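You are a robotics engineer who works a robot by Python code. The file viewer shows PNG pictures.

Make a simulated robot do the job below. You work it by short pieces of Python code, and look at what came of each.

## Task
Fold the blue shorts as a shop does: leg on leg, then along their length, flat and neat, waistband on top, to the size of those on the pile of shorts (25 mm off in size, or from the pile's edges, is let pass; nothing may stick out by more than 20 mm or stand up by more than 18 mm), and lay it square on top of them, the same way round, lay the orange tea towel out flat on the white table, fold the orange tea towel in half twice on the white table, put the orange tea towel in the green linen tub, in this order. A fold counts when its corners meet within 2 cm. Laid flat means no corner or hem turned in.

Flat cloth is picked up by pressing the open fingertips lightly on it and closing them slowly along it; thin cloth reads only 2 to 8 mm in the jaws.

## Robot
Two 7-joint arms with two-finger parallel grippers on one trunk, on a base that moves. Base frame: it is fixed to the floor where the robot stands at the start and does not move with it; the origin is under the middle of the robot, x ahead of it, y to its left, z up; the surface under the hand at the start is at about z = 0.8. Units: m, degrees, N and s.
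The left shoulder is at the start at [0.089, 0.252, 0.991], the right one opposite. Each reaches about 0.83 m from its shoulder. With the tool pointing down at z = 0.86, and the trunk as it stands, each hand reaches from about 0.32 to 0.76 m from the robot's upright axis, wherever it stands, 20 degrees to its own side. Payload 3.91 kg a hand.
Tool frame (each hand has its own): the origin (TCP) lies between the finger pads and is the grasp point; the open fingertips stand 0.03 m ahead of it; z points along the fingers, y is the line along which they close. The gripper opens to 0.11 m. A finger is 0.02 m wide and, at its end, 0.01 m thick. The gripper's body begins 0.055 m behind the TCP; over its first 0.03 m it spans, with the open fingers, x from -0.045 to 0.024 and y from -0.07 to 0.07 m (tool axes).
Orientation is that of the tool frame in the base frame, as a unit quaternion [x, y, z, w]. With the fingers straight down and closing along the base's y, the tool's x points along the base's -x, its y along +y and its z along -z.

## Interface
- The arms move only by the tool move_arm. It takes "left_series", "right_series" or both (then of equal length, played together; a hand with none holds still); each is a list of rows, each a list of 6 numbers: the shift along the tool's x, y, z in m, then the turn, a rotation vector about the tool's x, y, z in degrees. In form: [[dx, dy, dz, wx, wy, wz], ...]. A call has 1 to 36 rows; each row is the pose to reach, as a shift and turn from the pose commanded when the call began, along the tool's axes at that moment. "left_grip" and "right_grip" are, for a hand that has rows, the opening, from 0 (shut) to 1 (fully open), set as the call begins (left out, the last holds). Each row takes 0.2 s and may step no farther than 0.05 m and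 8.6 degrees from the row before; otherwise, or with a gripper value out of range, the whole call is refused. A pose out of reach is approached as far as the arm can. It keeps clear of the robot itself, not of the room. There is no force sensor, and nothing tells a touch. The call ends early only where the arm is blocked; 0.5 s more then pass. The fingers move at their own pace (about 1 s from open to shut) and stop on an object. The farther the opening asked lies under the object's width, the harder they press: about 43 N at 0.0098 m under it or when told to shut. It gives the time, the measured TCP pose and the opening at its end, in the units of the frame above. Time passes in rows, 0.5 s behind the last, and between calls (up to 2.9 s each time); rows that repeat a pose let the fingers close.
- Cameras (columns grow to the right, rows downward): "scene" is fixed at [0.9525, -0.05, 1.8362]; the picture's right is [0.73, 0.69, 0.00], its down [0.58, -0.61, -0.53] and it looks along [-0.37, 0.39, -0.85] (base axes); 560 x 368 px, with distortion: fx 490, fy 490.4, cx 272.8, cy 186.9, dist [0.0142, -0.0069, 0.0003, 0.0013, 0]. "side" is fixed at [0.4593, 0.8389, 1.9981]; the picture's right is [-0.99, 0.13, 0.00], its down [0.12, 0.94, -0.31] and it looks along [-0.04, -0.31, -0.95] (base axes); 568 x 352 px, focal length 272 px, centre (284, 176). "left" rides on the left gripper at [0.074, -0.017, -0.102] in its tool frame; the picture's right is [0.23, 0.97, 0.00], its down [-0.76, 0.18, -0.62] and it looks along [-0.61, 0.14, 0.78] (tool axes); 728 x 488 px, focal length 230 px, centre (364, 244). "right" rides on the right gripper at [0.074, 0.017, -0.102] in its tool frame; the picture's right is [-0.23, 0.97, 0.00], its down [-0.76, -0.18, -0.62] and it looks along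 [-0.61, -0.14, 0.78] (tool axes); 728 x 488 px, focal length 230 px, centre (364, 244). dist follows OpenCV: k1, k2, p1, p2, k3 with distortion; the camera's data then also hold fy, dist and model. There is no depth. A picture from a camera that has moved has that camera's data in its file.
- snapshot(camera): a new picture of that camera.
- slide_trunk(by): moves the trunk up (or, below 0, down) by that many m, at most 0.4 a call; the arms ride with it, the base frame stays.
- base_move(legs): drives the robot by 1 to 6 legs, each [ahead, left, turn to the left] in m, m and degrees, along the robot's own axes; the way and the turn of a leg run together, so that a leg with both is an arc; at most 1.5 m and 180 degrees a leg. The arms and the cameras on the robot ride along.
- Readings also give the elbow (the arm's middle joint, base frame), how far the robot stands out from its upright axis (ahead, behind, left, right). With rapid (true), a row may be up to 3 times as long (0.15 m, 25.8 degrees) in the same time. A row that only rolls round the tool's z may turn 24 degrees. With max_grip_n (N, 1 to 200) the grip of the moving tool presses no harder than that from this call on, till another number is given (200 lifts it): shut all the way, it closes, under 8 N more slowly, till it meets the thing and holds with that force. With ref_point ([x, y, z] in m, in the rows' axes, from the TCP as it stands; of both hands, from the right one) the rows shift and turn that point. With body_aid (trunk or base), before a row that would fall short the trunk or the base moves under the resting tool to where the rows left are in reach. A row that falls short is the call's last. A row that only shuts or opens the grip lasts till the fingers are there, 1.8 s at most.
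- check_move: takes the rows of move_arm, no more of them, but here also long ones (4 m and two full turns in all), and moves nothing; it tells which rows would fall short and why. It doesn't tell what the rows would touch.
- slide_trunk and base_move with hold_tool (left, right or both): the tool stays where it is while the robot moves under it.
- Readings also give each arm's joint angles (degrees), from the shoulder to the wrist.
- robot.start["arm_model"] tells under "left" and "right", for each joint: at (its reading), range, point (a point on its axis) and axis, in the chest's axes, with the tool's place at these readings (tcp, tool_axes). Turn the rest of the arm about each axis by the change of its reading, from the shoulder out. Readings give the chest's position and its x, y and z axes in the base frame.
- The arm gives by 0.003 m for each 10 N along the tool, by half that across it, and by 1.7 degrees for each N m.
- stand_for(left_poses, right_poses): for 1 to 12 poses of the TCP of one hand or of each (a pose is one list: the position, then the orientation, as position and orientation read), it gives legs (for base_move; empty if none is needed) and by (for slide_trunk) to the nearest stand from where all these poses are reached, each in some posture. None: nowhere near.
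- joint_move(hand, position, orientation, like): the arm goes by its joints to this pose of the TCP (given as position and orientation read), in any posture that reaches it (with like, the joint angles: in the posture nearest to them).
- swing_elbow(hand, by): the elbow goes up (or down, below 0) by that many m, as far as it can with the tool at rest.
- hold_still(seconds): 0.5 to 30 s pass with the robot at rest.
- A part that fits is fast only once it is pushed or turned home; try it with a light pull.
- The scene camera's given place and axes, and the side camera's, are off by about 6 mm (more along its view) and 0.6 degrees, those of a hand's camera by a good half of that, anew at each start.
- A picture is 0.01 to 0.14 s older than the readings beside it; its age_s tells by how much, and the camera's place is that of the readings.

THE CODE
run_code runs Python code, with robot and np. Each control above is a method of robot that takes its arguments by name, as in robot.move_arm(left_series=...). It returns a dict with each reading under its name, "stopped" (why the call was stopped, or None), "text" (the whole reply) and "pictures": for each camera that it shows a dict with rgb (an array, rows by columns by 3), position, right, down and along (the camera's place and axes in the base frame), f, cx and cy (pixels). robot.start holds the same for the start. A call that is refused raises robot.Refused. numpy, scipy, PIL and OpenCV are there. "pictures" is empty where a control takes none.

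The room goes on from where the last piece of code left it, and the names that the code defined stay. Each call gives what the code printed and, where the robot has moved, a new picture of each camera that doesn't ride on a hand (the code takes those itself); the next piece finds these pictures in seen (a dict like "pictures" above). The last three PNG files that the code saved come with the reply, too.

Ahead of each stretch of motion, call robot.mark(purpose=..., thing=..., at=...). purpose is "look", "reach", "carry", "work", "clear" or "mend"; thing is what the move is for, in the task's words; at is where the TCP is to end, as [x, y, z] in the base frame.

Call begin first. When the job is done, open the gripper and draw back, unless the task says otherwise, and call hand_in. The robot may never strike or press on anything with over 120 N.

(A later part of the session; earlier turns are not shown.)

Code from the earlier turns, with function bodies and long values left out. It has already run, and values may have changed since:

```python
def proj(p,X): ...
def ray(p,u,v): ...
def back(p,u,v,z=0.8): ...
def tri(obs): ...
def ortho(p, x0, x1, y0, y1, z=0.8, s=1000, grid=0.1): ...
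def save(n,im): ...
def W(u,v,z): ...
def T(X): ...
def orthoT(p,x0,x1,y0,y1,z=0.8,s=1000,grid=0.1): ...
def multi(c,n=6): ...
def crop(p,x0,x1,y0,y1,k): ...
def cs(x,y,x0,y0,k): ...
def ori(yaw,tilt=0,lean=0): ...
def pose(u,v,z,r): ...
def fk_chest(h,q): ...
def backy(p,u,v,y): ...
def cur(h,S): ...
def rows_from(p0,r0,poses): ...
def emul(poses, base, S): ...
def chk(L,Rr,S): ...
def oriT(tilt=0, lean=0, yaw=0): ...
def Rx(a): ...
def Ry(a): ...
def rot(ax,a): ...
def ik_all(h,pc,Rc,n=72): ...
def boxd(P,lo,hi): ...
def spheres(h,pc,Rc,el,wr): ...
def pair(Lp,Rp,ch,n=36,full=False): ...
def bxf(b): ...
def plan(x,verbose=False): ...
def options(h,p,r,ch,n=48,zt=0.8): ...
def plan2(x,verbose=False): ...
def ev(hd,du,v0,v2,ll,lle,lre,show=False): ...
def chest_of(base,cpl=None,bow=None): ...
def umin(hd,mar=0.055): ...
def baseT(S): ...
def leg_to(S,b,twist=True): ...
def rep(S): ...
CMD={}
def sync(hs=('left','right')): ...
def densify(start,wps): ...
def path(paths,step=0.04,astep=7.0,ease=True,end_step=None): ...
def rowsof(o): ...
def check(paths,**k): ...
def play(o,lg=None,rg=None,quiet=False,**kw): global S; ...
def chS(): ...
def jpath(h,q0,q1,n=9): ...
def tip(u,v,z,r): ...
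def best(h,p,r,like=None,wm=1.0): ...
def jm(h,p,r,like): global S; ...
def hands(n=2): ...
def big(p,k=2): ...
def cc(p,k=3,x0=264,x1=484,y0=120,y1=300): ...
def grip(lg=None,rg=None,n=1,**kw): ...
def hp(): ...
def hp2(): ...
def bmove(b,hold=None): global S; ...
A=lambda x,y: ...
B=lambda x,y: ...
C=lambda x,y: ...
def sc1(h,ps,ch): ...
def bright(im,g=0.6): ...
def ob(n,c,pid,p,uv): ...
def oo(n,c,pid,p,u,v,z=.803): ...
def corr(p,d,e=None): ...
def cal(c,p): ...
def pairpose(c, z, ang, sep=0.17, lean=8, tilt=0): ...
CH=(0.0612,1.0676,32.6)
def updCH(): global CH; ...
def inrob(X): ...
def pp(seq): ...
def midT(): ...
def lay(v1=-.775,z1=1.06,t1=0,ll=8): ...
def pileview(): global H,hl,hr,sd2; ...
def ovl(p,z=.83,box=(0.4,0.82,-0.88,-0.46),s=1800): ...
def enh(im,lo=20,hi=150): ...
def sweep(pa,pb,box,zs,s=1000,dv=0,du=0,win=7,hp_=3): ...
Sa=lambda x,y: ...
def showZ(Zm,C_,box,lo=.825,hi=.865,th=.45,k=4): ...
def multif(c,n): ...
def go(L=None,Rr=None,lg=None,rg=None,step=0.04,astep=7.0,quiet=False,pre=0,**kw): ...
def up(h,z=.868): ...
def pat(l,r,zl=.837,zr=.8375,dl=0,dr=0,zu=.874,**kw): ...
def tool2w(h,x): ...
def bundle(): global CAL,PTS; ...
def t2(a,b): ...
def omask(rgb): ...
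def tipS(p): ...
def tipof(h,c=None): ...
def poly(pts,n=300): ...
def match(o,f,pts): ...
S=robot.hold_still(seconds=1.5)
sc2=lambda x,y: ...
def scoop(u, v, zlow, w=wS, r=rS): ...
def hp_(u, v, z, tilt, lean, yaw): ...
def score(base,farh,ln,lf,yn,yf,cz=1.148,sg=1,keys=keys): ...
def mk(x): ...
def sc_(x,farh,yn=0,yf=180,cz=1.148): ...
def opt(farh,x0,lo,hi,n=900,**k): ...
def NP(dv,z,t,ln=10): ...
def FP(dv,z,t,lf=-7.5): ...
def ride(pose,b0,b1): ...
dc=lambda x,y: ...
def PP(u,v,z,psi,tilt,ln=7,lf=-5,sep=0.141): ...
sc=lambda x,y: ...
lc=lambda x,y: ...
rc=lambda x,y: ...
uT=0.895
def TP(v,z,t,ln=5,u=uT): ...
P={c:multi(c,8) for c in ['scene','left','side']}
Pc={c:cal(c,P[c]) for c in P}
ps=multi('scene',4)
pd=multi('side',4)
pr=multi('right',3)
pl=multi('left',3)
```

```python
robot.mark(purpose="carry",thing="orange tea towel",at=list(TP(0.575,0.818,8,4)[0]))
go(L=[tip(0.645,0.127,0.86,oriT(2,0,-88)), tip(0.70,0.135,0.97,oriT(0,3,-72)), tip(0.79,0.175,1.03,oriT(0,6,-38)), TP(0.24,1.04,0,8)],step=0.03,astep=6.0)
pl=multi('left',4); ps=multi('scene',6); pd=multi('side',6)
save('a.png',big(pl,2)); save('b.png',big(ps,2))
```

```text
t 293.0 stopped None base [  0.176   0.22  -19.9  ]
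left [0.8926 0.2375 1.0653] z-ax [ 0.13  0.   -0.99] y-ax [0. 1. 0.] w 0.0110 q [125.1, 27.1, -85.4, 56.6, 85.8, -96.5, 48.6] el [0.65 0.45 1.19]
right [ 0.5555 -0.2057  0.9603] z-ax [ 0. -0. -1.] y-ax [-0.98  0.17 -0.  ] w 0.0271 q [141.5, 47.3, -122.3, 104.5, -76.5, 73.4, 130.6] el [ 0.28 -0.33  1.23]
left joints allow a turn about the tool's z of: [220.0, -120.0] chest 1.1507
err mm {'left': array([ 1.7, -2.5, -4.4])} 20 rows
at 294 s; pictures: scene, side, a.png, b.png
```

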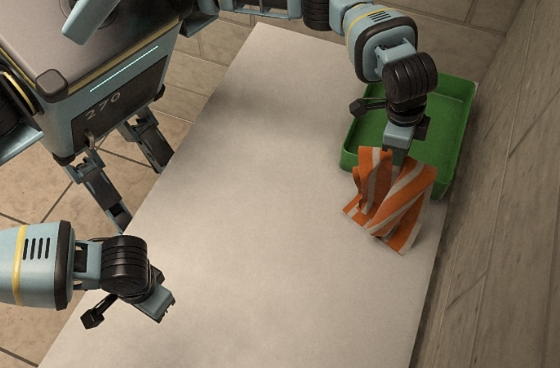

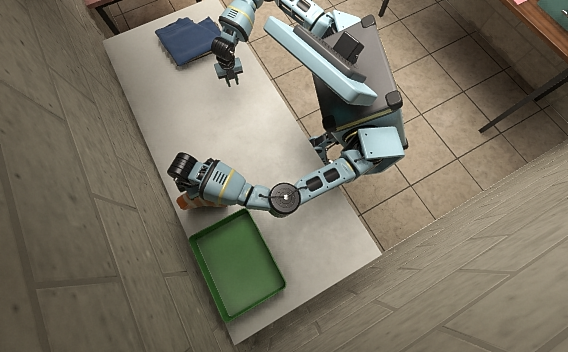

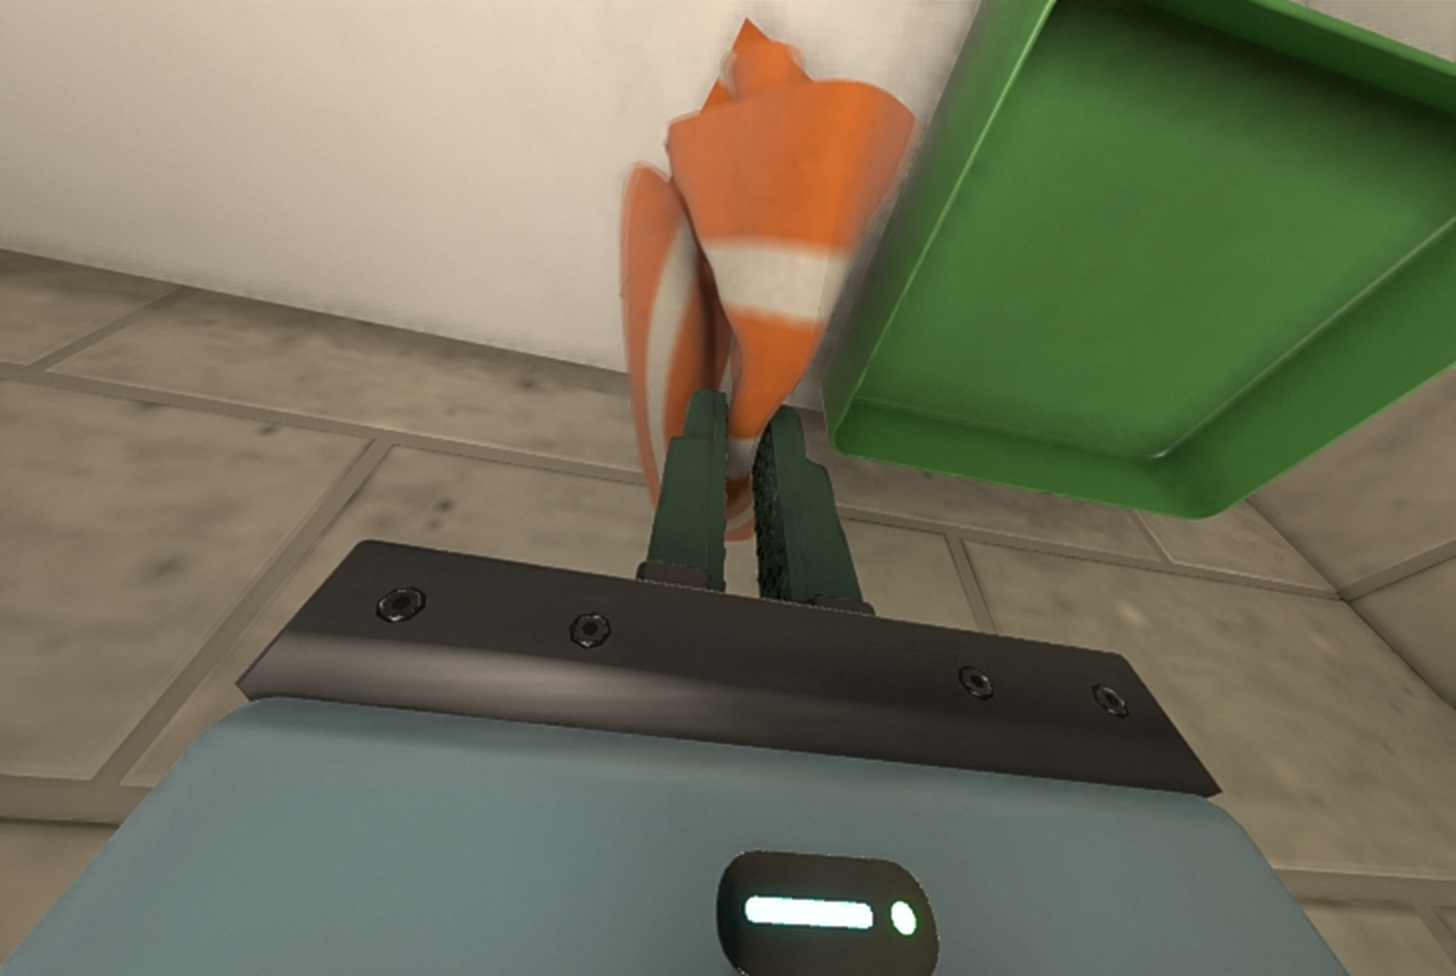

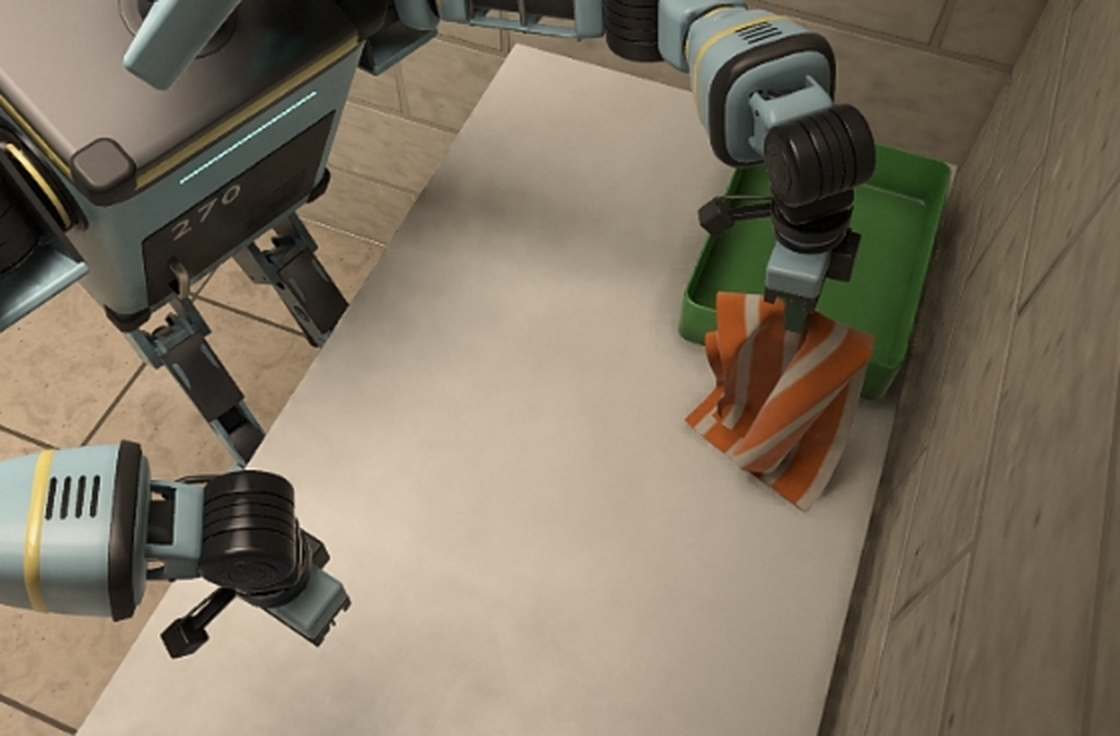

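```python
pl=multi('left',6); ps=multi('scene',10); pd=multi('side',10); pr=multi('right',3)
save('a.png',crop(pl,260,520,0,300,4)); save('b.png',crop(ps,325,455,130,270,8)); save('c.png',crop(pd,150,260,160,240,8))
sync(); rep(S)
```

```text
t 293.0 stopped None base [  0.176   0.22  -19.9  ]
left [0.8926 0.2375 1.0653] z-ax [ 0.13  0.   -0.99] y-ax [0. 1. 0.] w 0.0110 q [125.1, 27.1, -85.4, 56.6, 85.8, -96.5, 48.6] el [0.65 0.45 1.19]
right [ 0.5555 -0.2057  0.9603] z-ax [ 0. -0. -1.] y-ax [-0.98  0.17 -0.  ] w 0.0271 q [141.5, 47.3, -122.3, 104.5, -76.5, 73.4, 130.6] el [ 0.28 -0.33  1.23]
left joints allow a turn about the tool's z of: [220.0, -120.0] chest 1.1507
at 294 s; pictures: a.png, b.png, c.png
```

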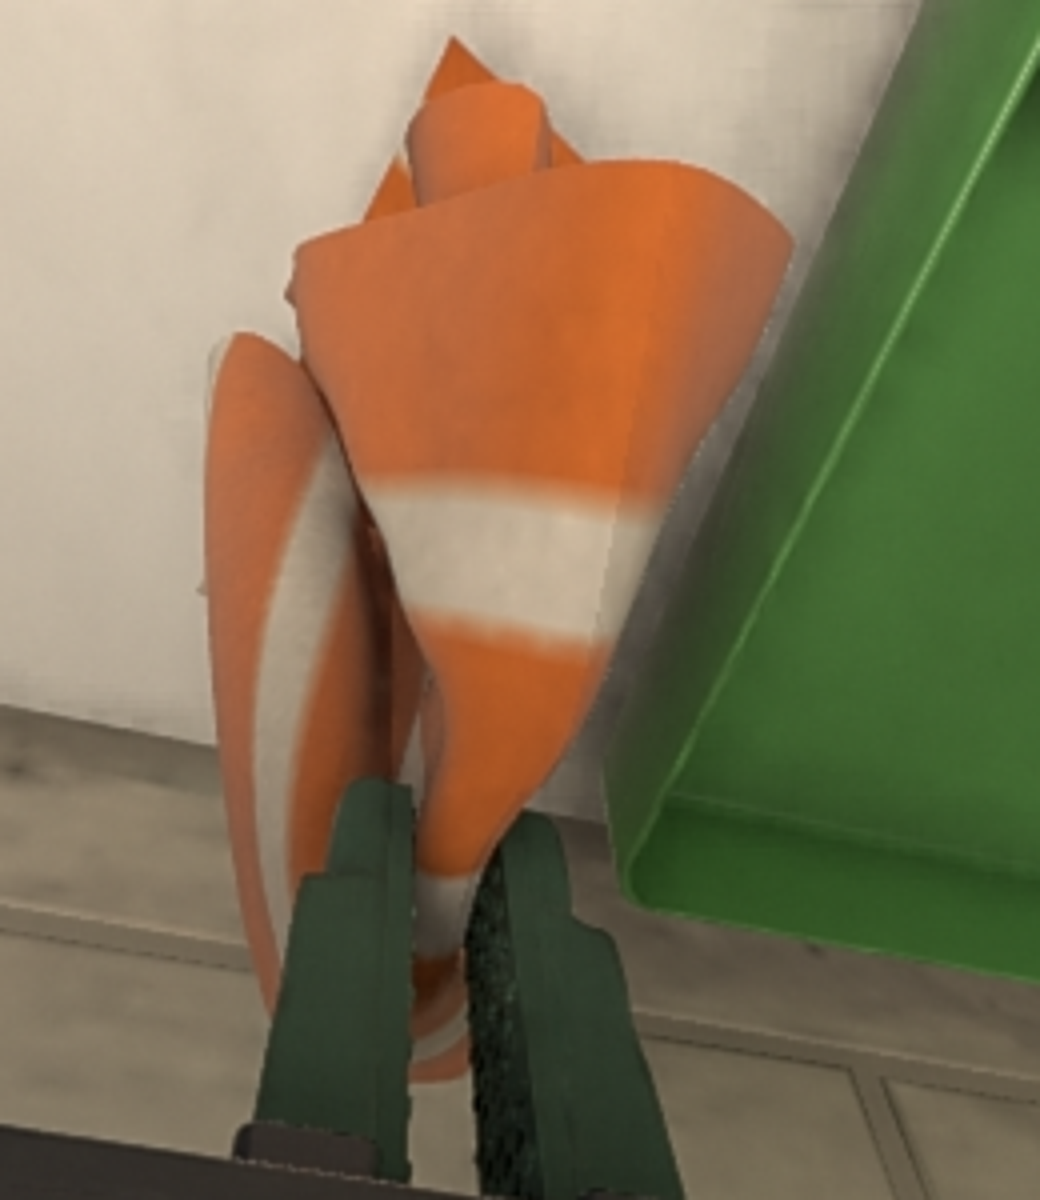

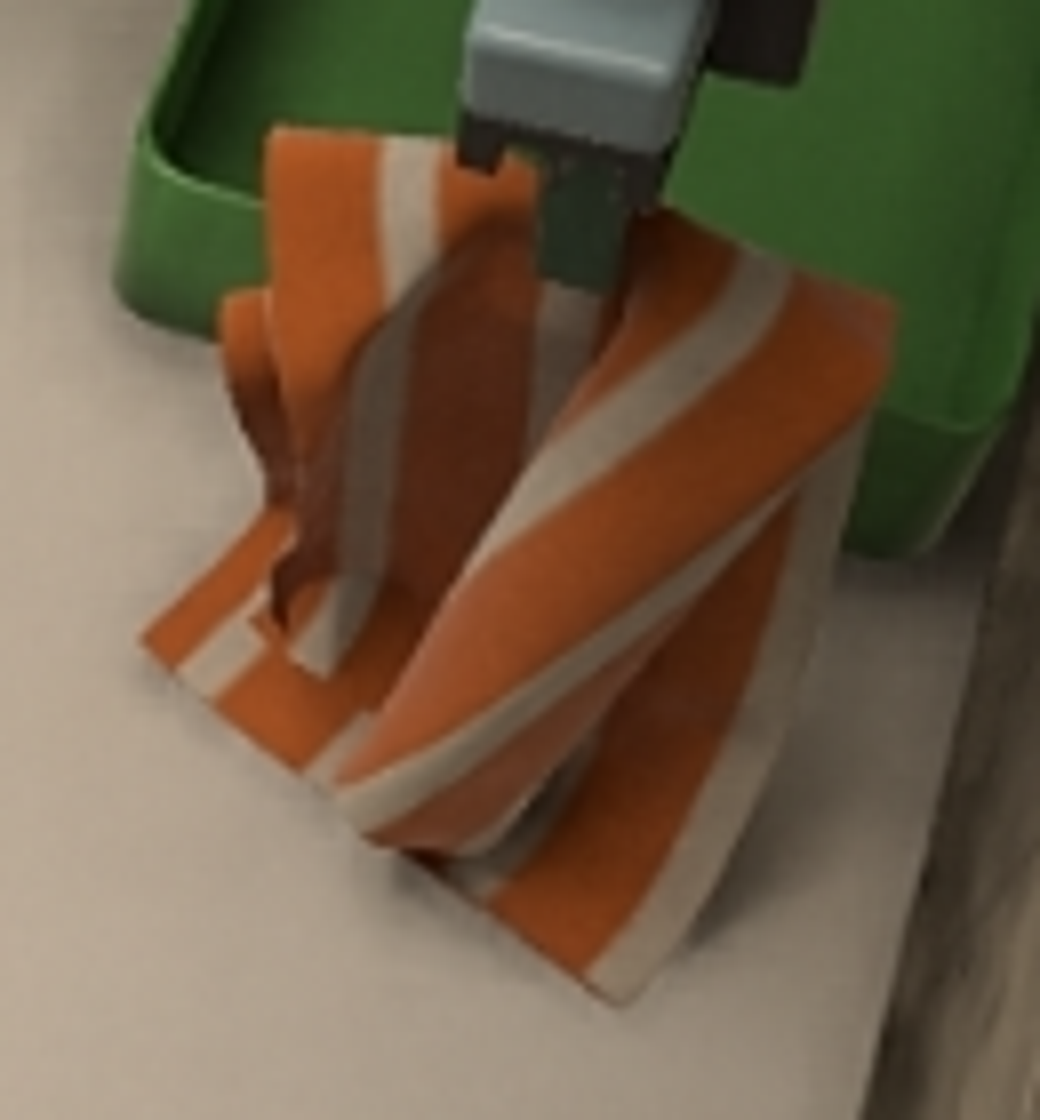

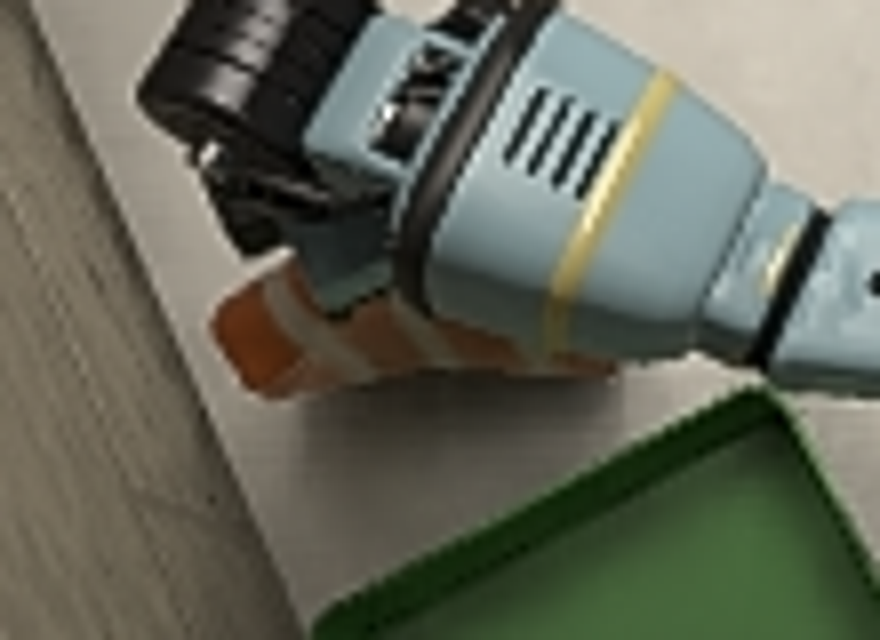

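```python
Ps=cal('scene',ps); Pl=cal('left',pl); Pd=cal('side',pd)
def sc_(x,y): return (325+x/8-0.5+0.0,130+y/8-0.5)
def lc_(x,y): return (260+x/4-0.5,y/4-0.5)
for n,a,b in [('bottom loose corner',(140,638),(453,35)),('top loose corner',(250,622),(288,295)),('inner loop',(235,295),(490,85)),('outer loop top',(270,130),(680,165)),('flute end',(345,805),(215,345))]:
    X,e=tri([(Ps,*sc_(*a)),(Pl,*lc_(*b))]); print(n,T(X).round(3),e)
for z in (0.803,0.82):
    print(z,'fold corner',T(back(Ps,*sc_(620,1005),z)).round(3),'loose',T(back(Ps,*sc_(140,638),z)).round(3))
print(tipof('left'))
# rays for other points on plane v=0.24
def onv(p,uv,v):
    o,d=ray(p,*uv); o=T(o); d=T(d); t=(v-o[1])/d[1]; return (o+t*d).round(3)
for n,a in [('ridge right end',(890,300)),('ridge left end',(270,130)),('inner',(235,295)),('topcorner',(250,622)),('flute low',(440,855))]:
    print(n,[onv(Ps,sc_(*a),v) for v in (0.18,0.21,0.24)])
```

```text
bottom loose corner [0.813 0.218 0.803] [array([0.1, 0. ]), array([ 0. , -0.3])]
top loose corner [0.853 0.188 0.886] [array([ 4. , -0.1]), array([ -1.6, -12.3])]
inner loop [0.814 0.223 0.978] [array([0., 0.]), array([ 0. , -0.2])]
outer loop top [0.812 0.241 1.028] [array([0.8, 0.1]), array([ 0.9, -5.7])]
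flute end [0.887 0.167 0.838] [array([ 0.4, -0. ]), array([-0.2, -1. ])]
0.803 fold corner [0.977 0.154 0.803] loose [0.813 0.217 0.803]
0.82 fold corner [0.976 0.145 0.82 ] loose [0.814 0.207 0.82 ]
[0.89658834 0.23758232 1.03557291]
ridge right end [array([0.959, 0.18 , 1.114]), array([0.964, 0.21 , 1.076]), array([0.969, 0.24 , 1.039])]
ridge left end [array([0.816, 0.18 , 1.105]), array([0.813, 0.21 , 1.067]), array([0.811, 0.24 , 1.029])]
inner [array([0.818, 0.18 , 1.038]), array([0.815, 0.21 , 0.997]), array([0.813, 0.24 , 0.955])]
topcorner [array([0.845, 0.18 , 0.894]), array([0.843, 0.21 , 0.845]), array([0.842, 0.24 , 0.796])]
flute low [array([0.917, 0.18 , 0.804]), array([0.919, 0.21 , 0.751]), array([0.922, 0.24 , 0.697])]
at 294 s; pictures: none, as the robot has not moved
```

```python
go(L=[TP(0.245,1.115,0,10,0.885)],step=0.02)
robot.hold_still(seconds=0.5) if False else None
pl=multi('left',3)
save('a.png',crop(pl,260,520,0,300,3))
```

```text
t 295.8 stopped None base [  0.176   0.22  -19.9  ]
left [0.8801 0.2458 1.1455] z-ax [ 0.17  0.   -0.99] y-ax [-0.  1.  0.] w 0.0110 q [133.9, 27.0, -85.6, 56.1, 88.5, -102.4, 48.5] el [0.64 0.45 1.23]
right [ 0.5554 -0.2057  0.9605] z-ax [ 0. -0. -1.] y-ax [-0.98  0.17 -0.  ] w 0.0271 q [142.2, 47.5, -122.0, 104.7, -76.3, 73.9, 130.7] el [ 0.28 -0.33  1.23]
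left joints allow a turn about the tool's z of: [220.0, -120.0] chest 1.1466
err mm {'left': array([0.3, 0.8, 1. ])} 6 rows
at 296 s; pictures: scene, side, a.png
```

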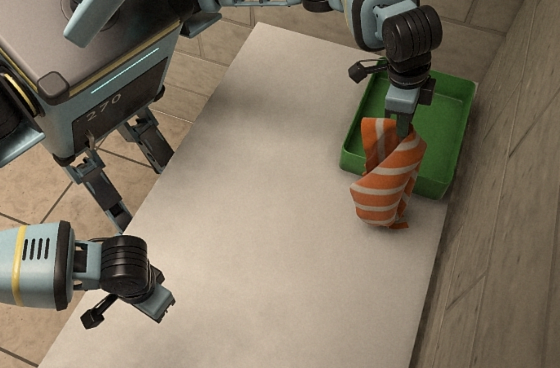

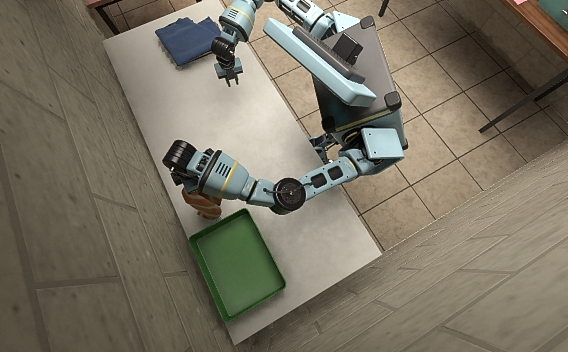

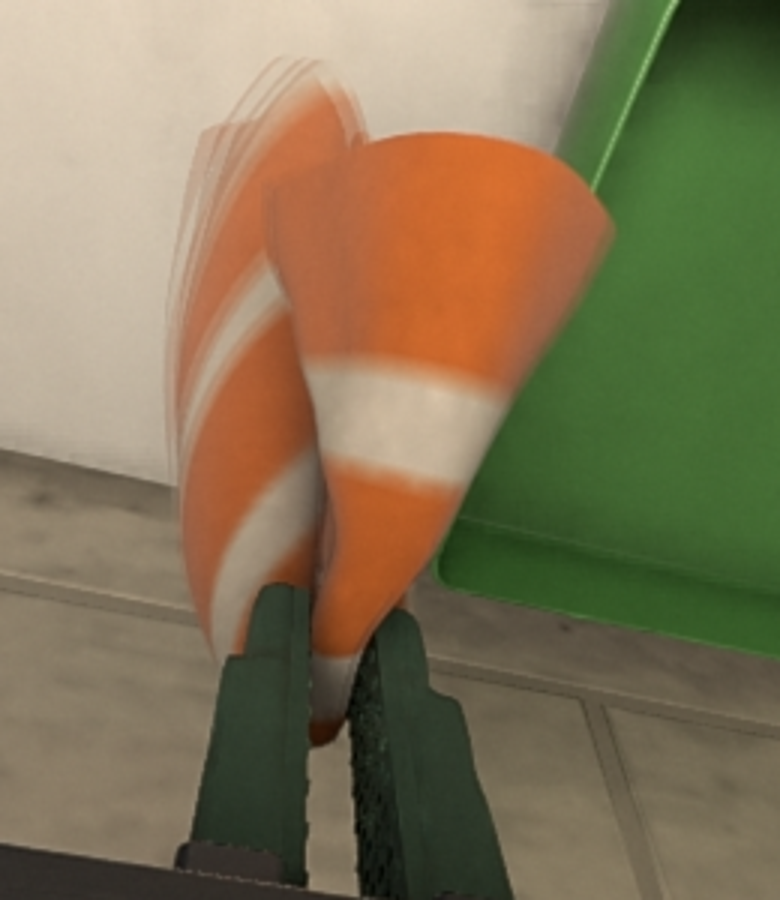

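```python
pl=multi('left',6); ps=multi('scene',10); pd=multi('side',10)
save('a.png',crop(pl,260,520,0,300,4)); save('b.png',crop(ps,325,455,120,260,8)); save('c.png',crop(pd,150,260,160,240,8))
```

```text
at 298 s; pictures: a.png, b.png, c.png
```

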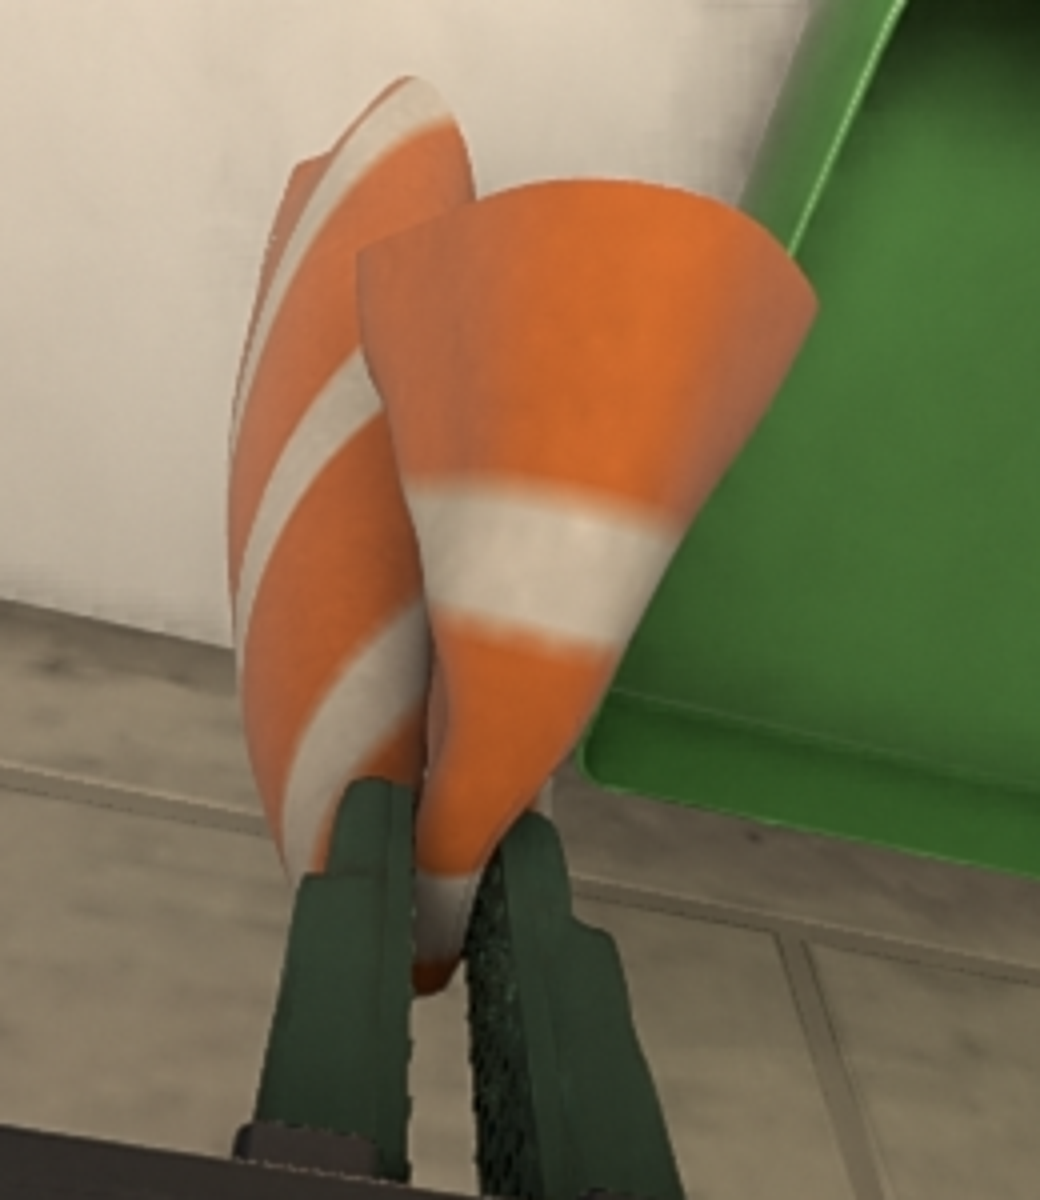

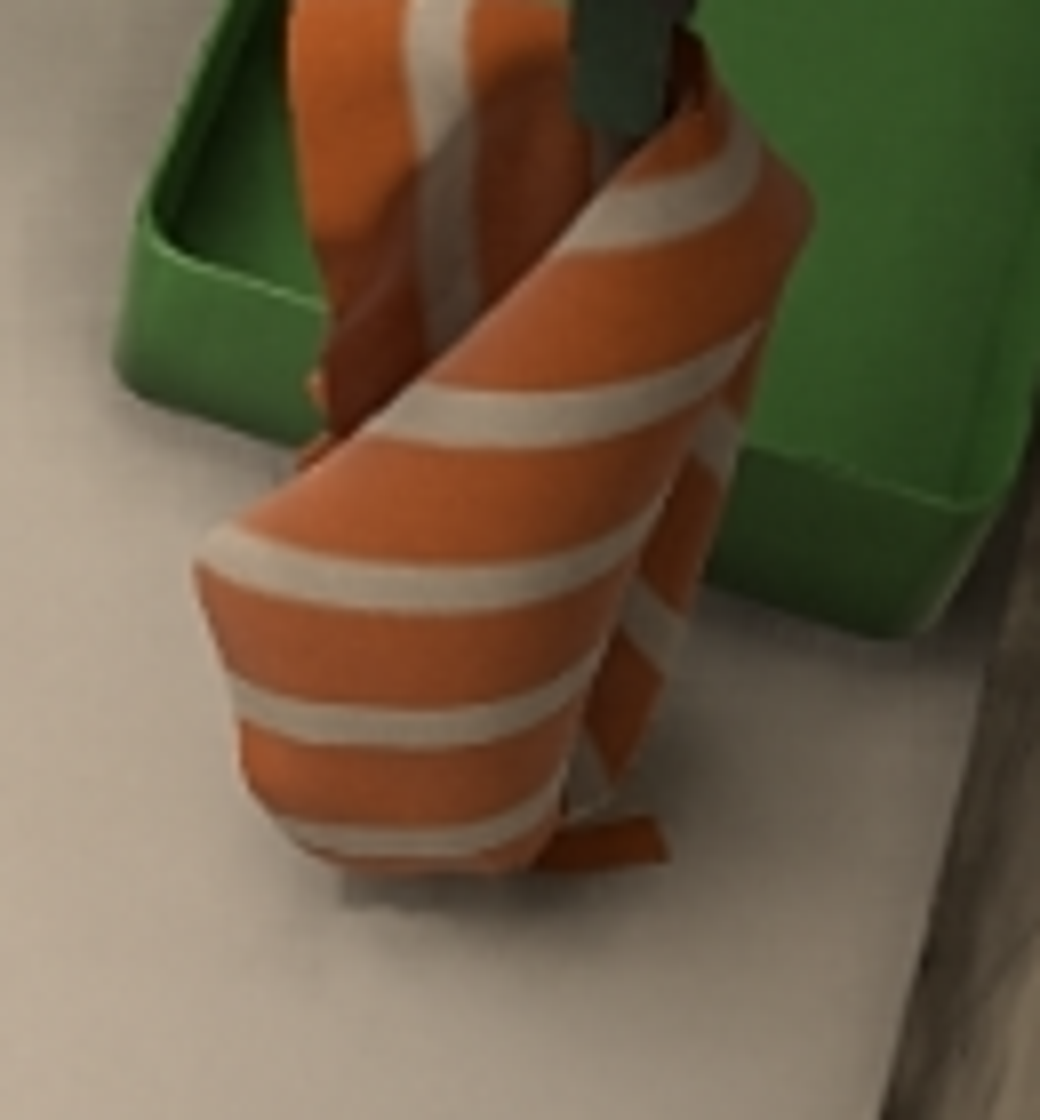

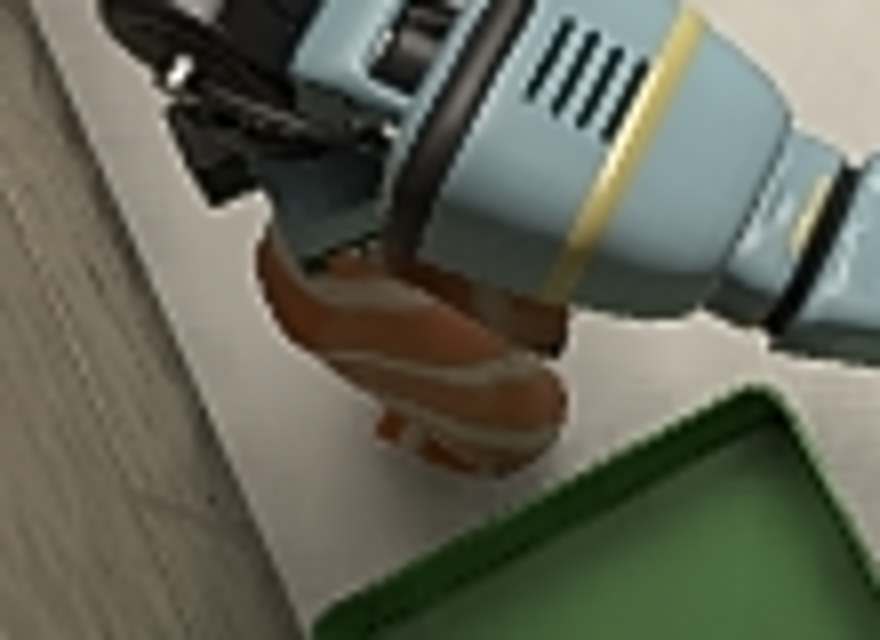

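```python
import linecache
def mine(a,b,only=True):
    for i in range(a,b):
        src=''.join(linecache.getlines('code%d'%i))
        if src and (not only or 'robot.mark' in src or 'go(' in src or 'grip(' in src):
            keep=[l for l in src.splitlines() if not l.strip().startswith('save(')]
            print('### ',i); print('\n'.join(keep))
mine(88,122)
```

```text
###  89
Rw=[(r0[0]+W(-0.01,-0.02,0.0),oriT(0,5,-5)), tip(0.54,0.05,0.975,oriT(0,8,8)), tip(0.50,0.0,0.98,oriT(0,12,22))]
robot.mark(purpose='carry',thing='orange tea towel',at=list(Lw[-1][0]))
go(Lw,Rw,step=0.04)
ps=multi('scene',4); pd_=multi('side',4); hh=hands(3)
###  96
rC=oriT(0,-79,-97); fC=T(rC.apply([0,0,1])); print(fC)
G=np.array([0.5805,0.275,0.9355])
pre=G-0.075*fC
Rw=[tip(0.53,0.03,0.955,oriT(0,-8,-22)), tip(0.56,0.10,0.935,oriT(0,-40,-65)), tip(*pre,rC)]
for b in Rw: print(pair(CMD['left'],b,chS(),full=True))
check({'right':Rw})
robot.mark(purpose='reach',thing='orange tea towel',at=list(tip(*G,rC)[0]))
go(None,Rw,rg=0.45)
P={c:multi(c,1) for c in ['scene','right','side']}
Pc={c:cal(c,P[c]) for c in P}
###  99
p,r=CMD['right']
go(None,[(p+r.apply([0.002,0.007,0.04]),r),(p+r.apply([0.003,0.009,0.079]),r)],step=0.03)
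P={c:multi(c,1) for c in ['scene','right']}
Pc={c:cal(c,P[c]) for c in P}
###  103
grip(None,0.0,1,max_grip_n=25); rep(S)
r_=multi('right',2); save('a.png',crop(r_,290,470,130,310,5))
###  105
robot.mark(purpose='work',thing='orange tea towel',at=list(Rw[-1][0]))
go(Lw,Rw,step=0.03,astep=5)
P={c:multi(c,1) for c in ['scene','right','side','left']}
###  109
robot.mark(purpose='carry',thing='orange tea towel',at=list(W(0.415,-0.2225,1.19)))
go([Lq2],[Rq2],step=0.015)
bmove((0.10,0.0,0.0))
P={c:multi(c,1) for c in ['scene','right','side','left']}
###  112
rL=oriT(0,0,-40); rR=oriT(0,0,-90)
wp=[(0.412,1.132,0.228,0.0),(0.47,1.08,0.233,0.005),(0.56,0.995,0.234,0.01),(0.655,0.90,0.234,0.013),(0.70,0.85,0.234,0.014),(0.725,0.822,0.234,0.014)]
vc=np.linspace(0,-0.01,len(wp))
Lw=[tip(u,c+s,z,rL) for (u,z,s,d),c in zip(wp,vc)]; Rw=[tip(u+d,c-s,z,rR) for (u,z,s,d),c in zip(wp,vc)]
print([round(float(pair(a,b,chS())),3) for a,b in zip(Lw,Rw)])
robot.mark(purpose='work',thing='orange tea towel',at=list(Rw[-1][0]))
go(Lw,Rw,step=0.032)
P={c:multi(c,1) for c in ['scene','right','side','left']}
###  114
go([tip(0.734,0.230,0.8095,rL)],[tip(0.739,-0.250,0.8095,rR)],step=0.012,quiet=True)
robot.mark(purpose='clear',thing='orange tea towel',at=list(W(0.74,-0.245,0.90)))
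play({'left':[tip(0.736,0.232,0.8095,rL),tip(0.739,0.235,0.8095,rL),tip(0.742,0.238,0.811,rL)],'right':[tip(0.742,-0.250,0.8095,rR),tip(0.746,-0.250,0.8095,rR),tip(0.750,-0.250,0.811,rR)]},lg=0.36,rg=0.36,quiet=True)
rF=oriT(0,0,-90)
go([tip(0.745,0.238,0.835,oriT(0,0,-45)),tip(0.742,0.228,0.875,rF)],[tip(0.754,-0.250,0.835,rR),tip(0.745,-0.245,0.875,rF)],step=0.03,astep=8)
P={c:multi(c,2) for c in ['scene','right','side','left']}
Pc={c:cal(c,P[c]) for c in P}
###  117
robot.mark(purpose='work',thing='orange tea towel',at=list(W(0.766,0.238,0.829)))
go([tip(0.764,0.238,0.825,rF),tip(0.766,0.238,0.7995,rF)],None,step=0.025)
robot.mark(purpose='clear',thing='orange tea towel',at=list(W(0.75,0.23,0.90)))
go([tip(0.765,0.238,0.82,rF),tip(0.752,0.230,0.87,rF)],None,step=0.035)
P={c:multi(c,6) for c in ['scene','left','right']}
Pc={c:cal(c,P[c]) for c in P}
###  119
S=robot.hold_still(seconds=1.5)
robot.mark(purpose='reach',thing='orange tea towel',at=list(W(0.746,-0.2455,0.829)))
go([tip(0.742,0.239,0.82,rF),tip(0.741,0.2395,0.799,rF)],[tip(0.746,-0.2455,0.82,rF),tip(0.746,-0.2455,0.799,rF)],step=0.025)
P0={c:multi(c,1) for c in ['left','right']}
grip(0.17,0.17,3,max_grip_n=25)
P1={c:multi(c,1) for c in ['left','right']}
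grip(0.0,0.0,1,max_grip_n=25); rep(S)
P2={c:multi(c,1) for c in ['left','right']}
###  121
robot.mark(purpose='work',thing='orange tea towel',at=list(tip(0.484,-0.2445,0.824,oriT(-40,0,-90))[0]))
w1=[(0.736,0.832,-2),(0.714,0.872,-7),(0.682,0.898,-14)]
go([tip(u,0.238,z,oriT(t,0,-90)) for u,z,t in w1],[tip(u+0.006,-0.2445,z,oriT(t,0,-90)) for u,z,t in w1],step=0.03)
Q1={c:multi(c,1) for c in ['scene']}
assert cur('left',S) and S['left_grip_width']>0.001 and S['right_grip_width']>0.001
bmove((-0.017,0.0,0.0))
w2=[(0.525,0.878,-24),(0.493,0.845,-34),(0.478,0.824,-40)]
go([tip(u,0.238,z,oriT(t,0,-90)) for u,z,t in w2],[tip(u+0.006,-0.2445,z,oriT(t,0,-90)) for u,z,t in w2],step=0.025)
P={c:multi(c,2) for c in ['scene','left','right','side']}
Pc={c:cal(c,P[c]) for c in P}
at 298 s; pictures: none, as the robot has not moved
```

```python
Lw=[tip(0.80,0.13,1.09,oriT(0,10,22)),tip(0.68,0.06,1.0,oriT(0,8,22)),tip(0.565,0.04,0.90,oriT(0,4,14)),tip(0.47,0.035,0.835,oriT(0,0,8))]
for a in Lw: print(pair(a,CMD['right'],chS(),full=True))
check({'left':Lw},step=0.035)
print(umin(0),umin(-10),umin(-20),CH)
```

```text
(np.float64(0.07177213052907286), array([ 146.,   14., -111.,   65.,  111.,  -90.,   88.]), array([120.,  52., -93., 105.,  92., -90., -47.]), array([0.62, 0.38, 1.29]), array([ 0.28, -0.35,  1.15]))
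(np.float64(0.08567097664606656), array([ 135.,   10., -101.,   84.,  102.,  -88.,  114.]), array([ 132.,   51., -108.,  105.,   98.,  -81.,  -48.]), array([0.63, 0.36, 1.24]), array([ 0.28, -0.34,  1.19]))
(np.float64(0.08646782058551379), array([ 123.,    6., -100.,   99.,   92.,  -82.,  126.]), array([ 132.,   51., -108.,  105.,   98.,  -81.,  -48.]), array([0.64, 0.33, 1.17]), array([ 0.28, -0.34,  1.19]))
(np.float64(0.08224747827486587), array([105.,   2., -94., 106.,  78., -89., 133.]), array([120.,  52., -93., 105.,  92., -90., -47.]), array([0.62, 0.3 , 1.07]), array([ 0.28, -0.35,  1.15]))
18 every row is in reach
0.29026679319878435 0.26084889553615015 0.23252943088930847 (np.float64(0.0467), np.float64(1.1491), np.float64(26.5))
at 298 s; pictures: scene, side
```

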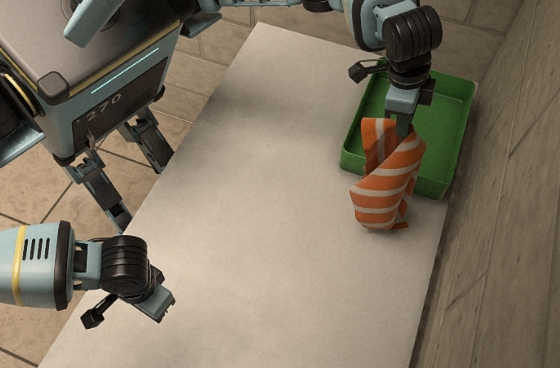

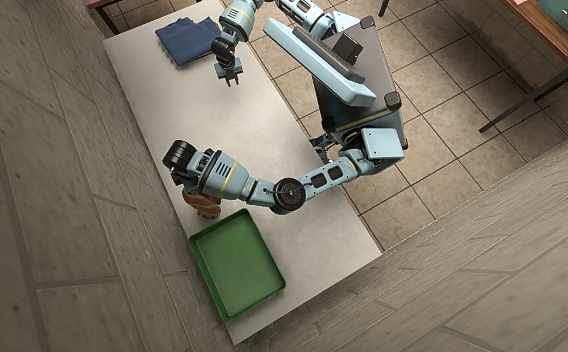

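```python
robot.mark(purpose='mend',thing='orange tea towel',at=list(Lw[-1][0]))
go(Lw,None,step=0.035)
P={c:multi(c,4) for c in ['scene','left','side']}
Pc={c:cal(c,P[c]) for c in P}
save('a.png',crop(P['scene'],130,400,140,368,4)); save('b.png',big(P['left'],2))
```

```text
t 302.0 stopped None base [  0.176   0.22  -19.9  ]
left [0.4695 0.0367 0.8659] z-ax [-0.  0. -1.] y-ax [-0.14  0.99  0.  ] w 0.0106 q [106.7, 1.8, -96.3, 106.1, 78.9, -86.4, 133.2] el [0.62 0.3  1.08]
right [ 0.5554 -0.2057  0.9602] z-ax [ 0. -0. -1.] y-ax [-0.98  0.17 -0.  ] w 0.0271 q [141.8, 47.4, -122.2, 104.6, -76.4, 73.6, 130.7] el [ 0.28 -0.33  1.23]
left joints allow a turn about the tool's z of: [300.0, -40.0] chest 1.1492
err mm {'left': array([-0.5,  1.7,  0.9])} 18 rows
at 302 s; pictures: scene, side, a.png, b.png
```

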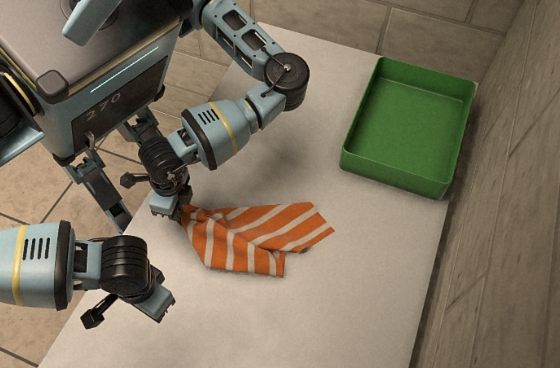

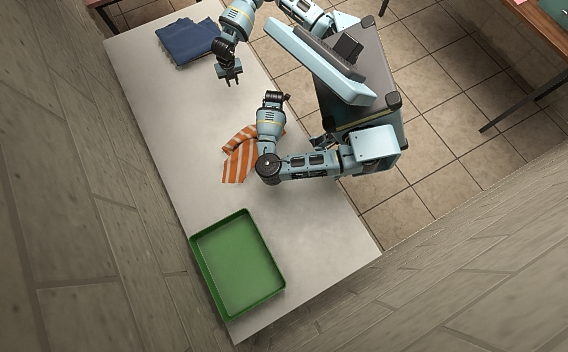

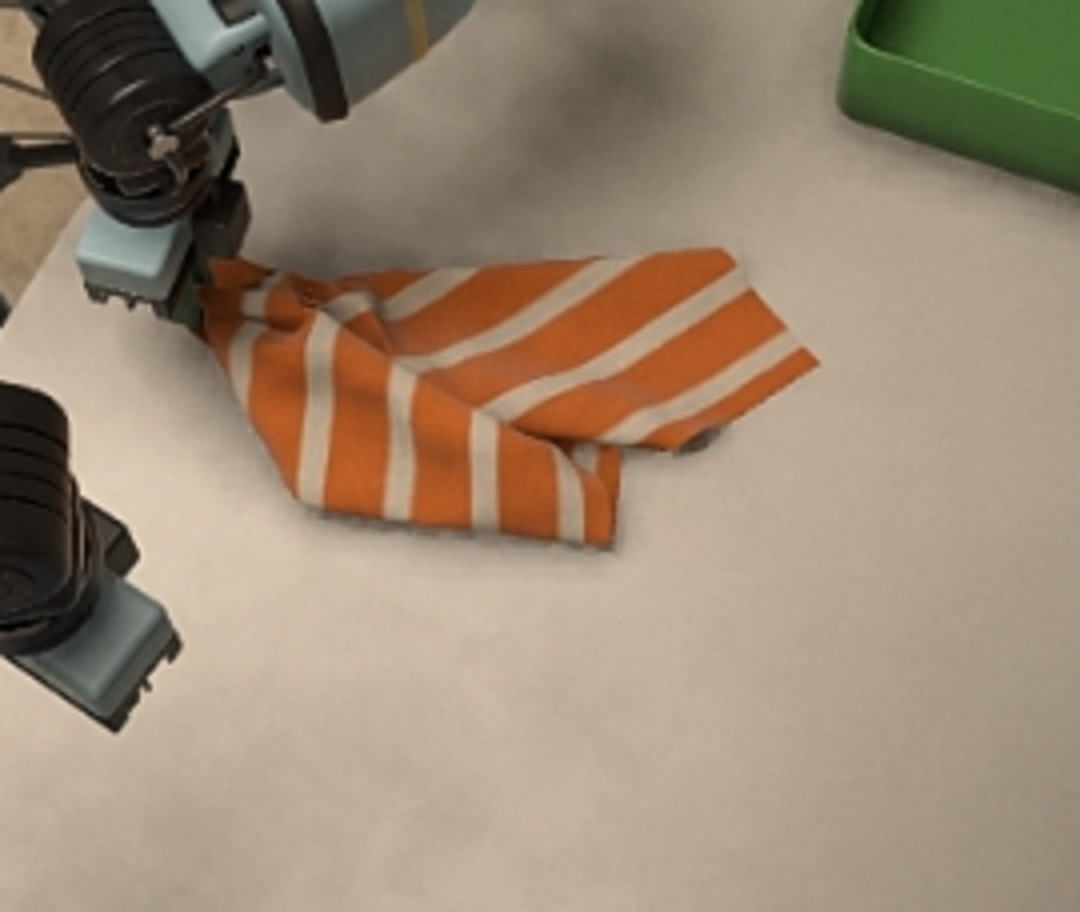

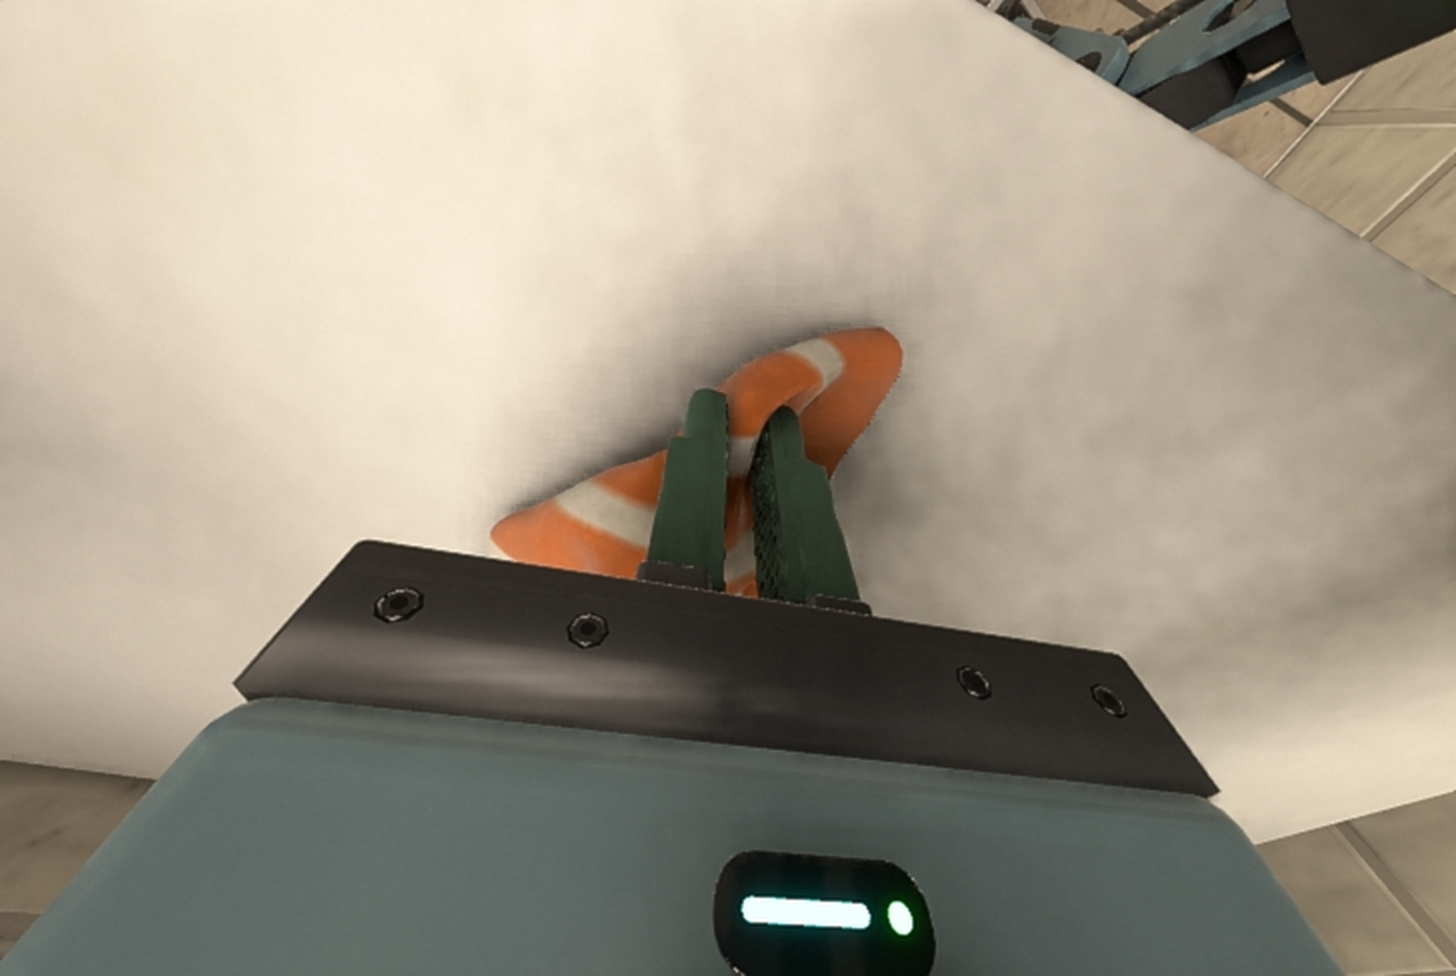

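```python
ps=cal('scene',multi('scene',16)); pd=cal('side',multi('side',16))
save('a.png',orthoT(ps,0.42,0.90,-0.18,0.26,z=0.803,s=2400,grid=0.05))
save('b.png',orthoT(pd,0.42,0.90,-0.18,0.26,z=0.803,s=2400,grid=0.05))
save('c.png',crop(ps,235,345,190,290,10))
```

```text
at 302 s; pictures: a.png, b.png, c.png
```

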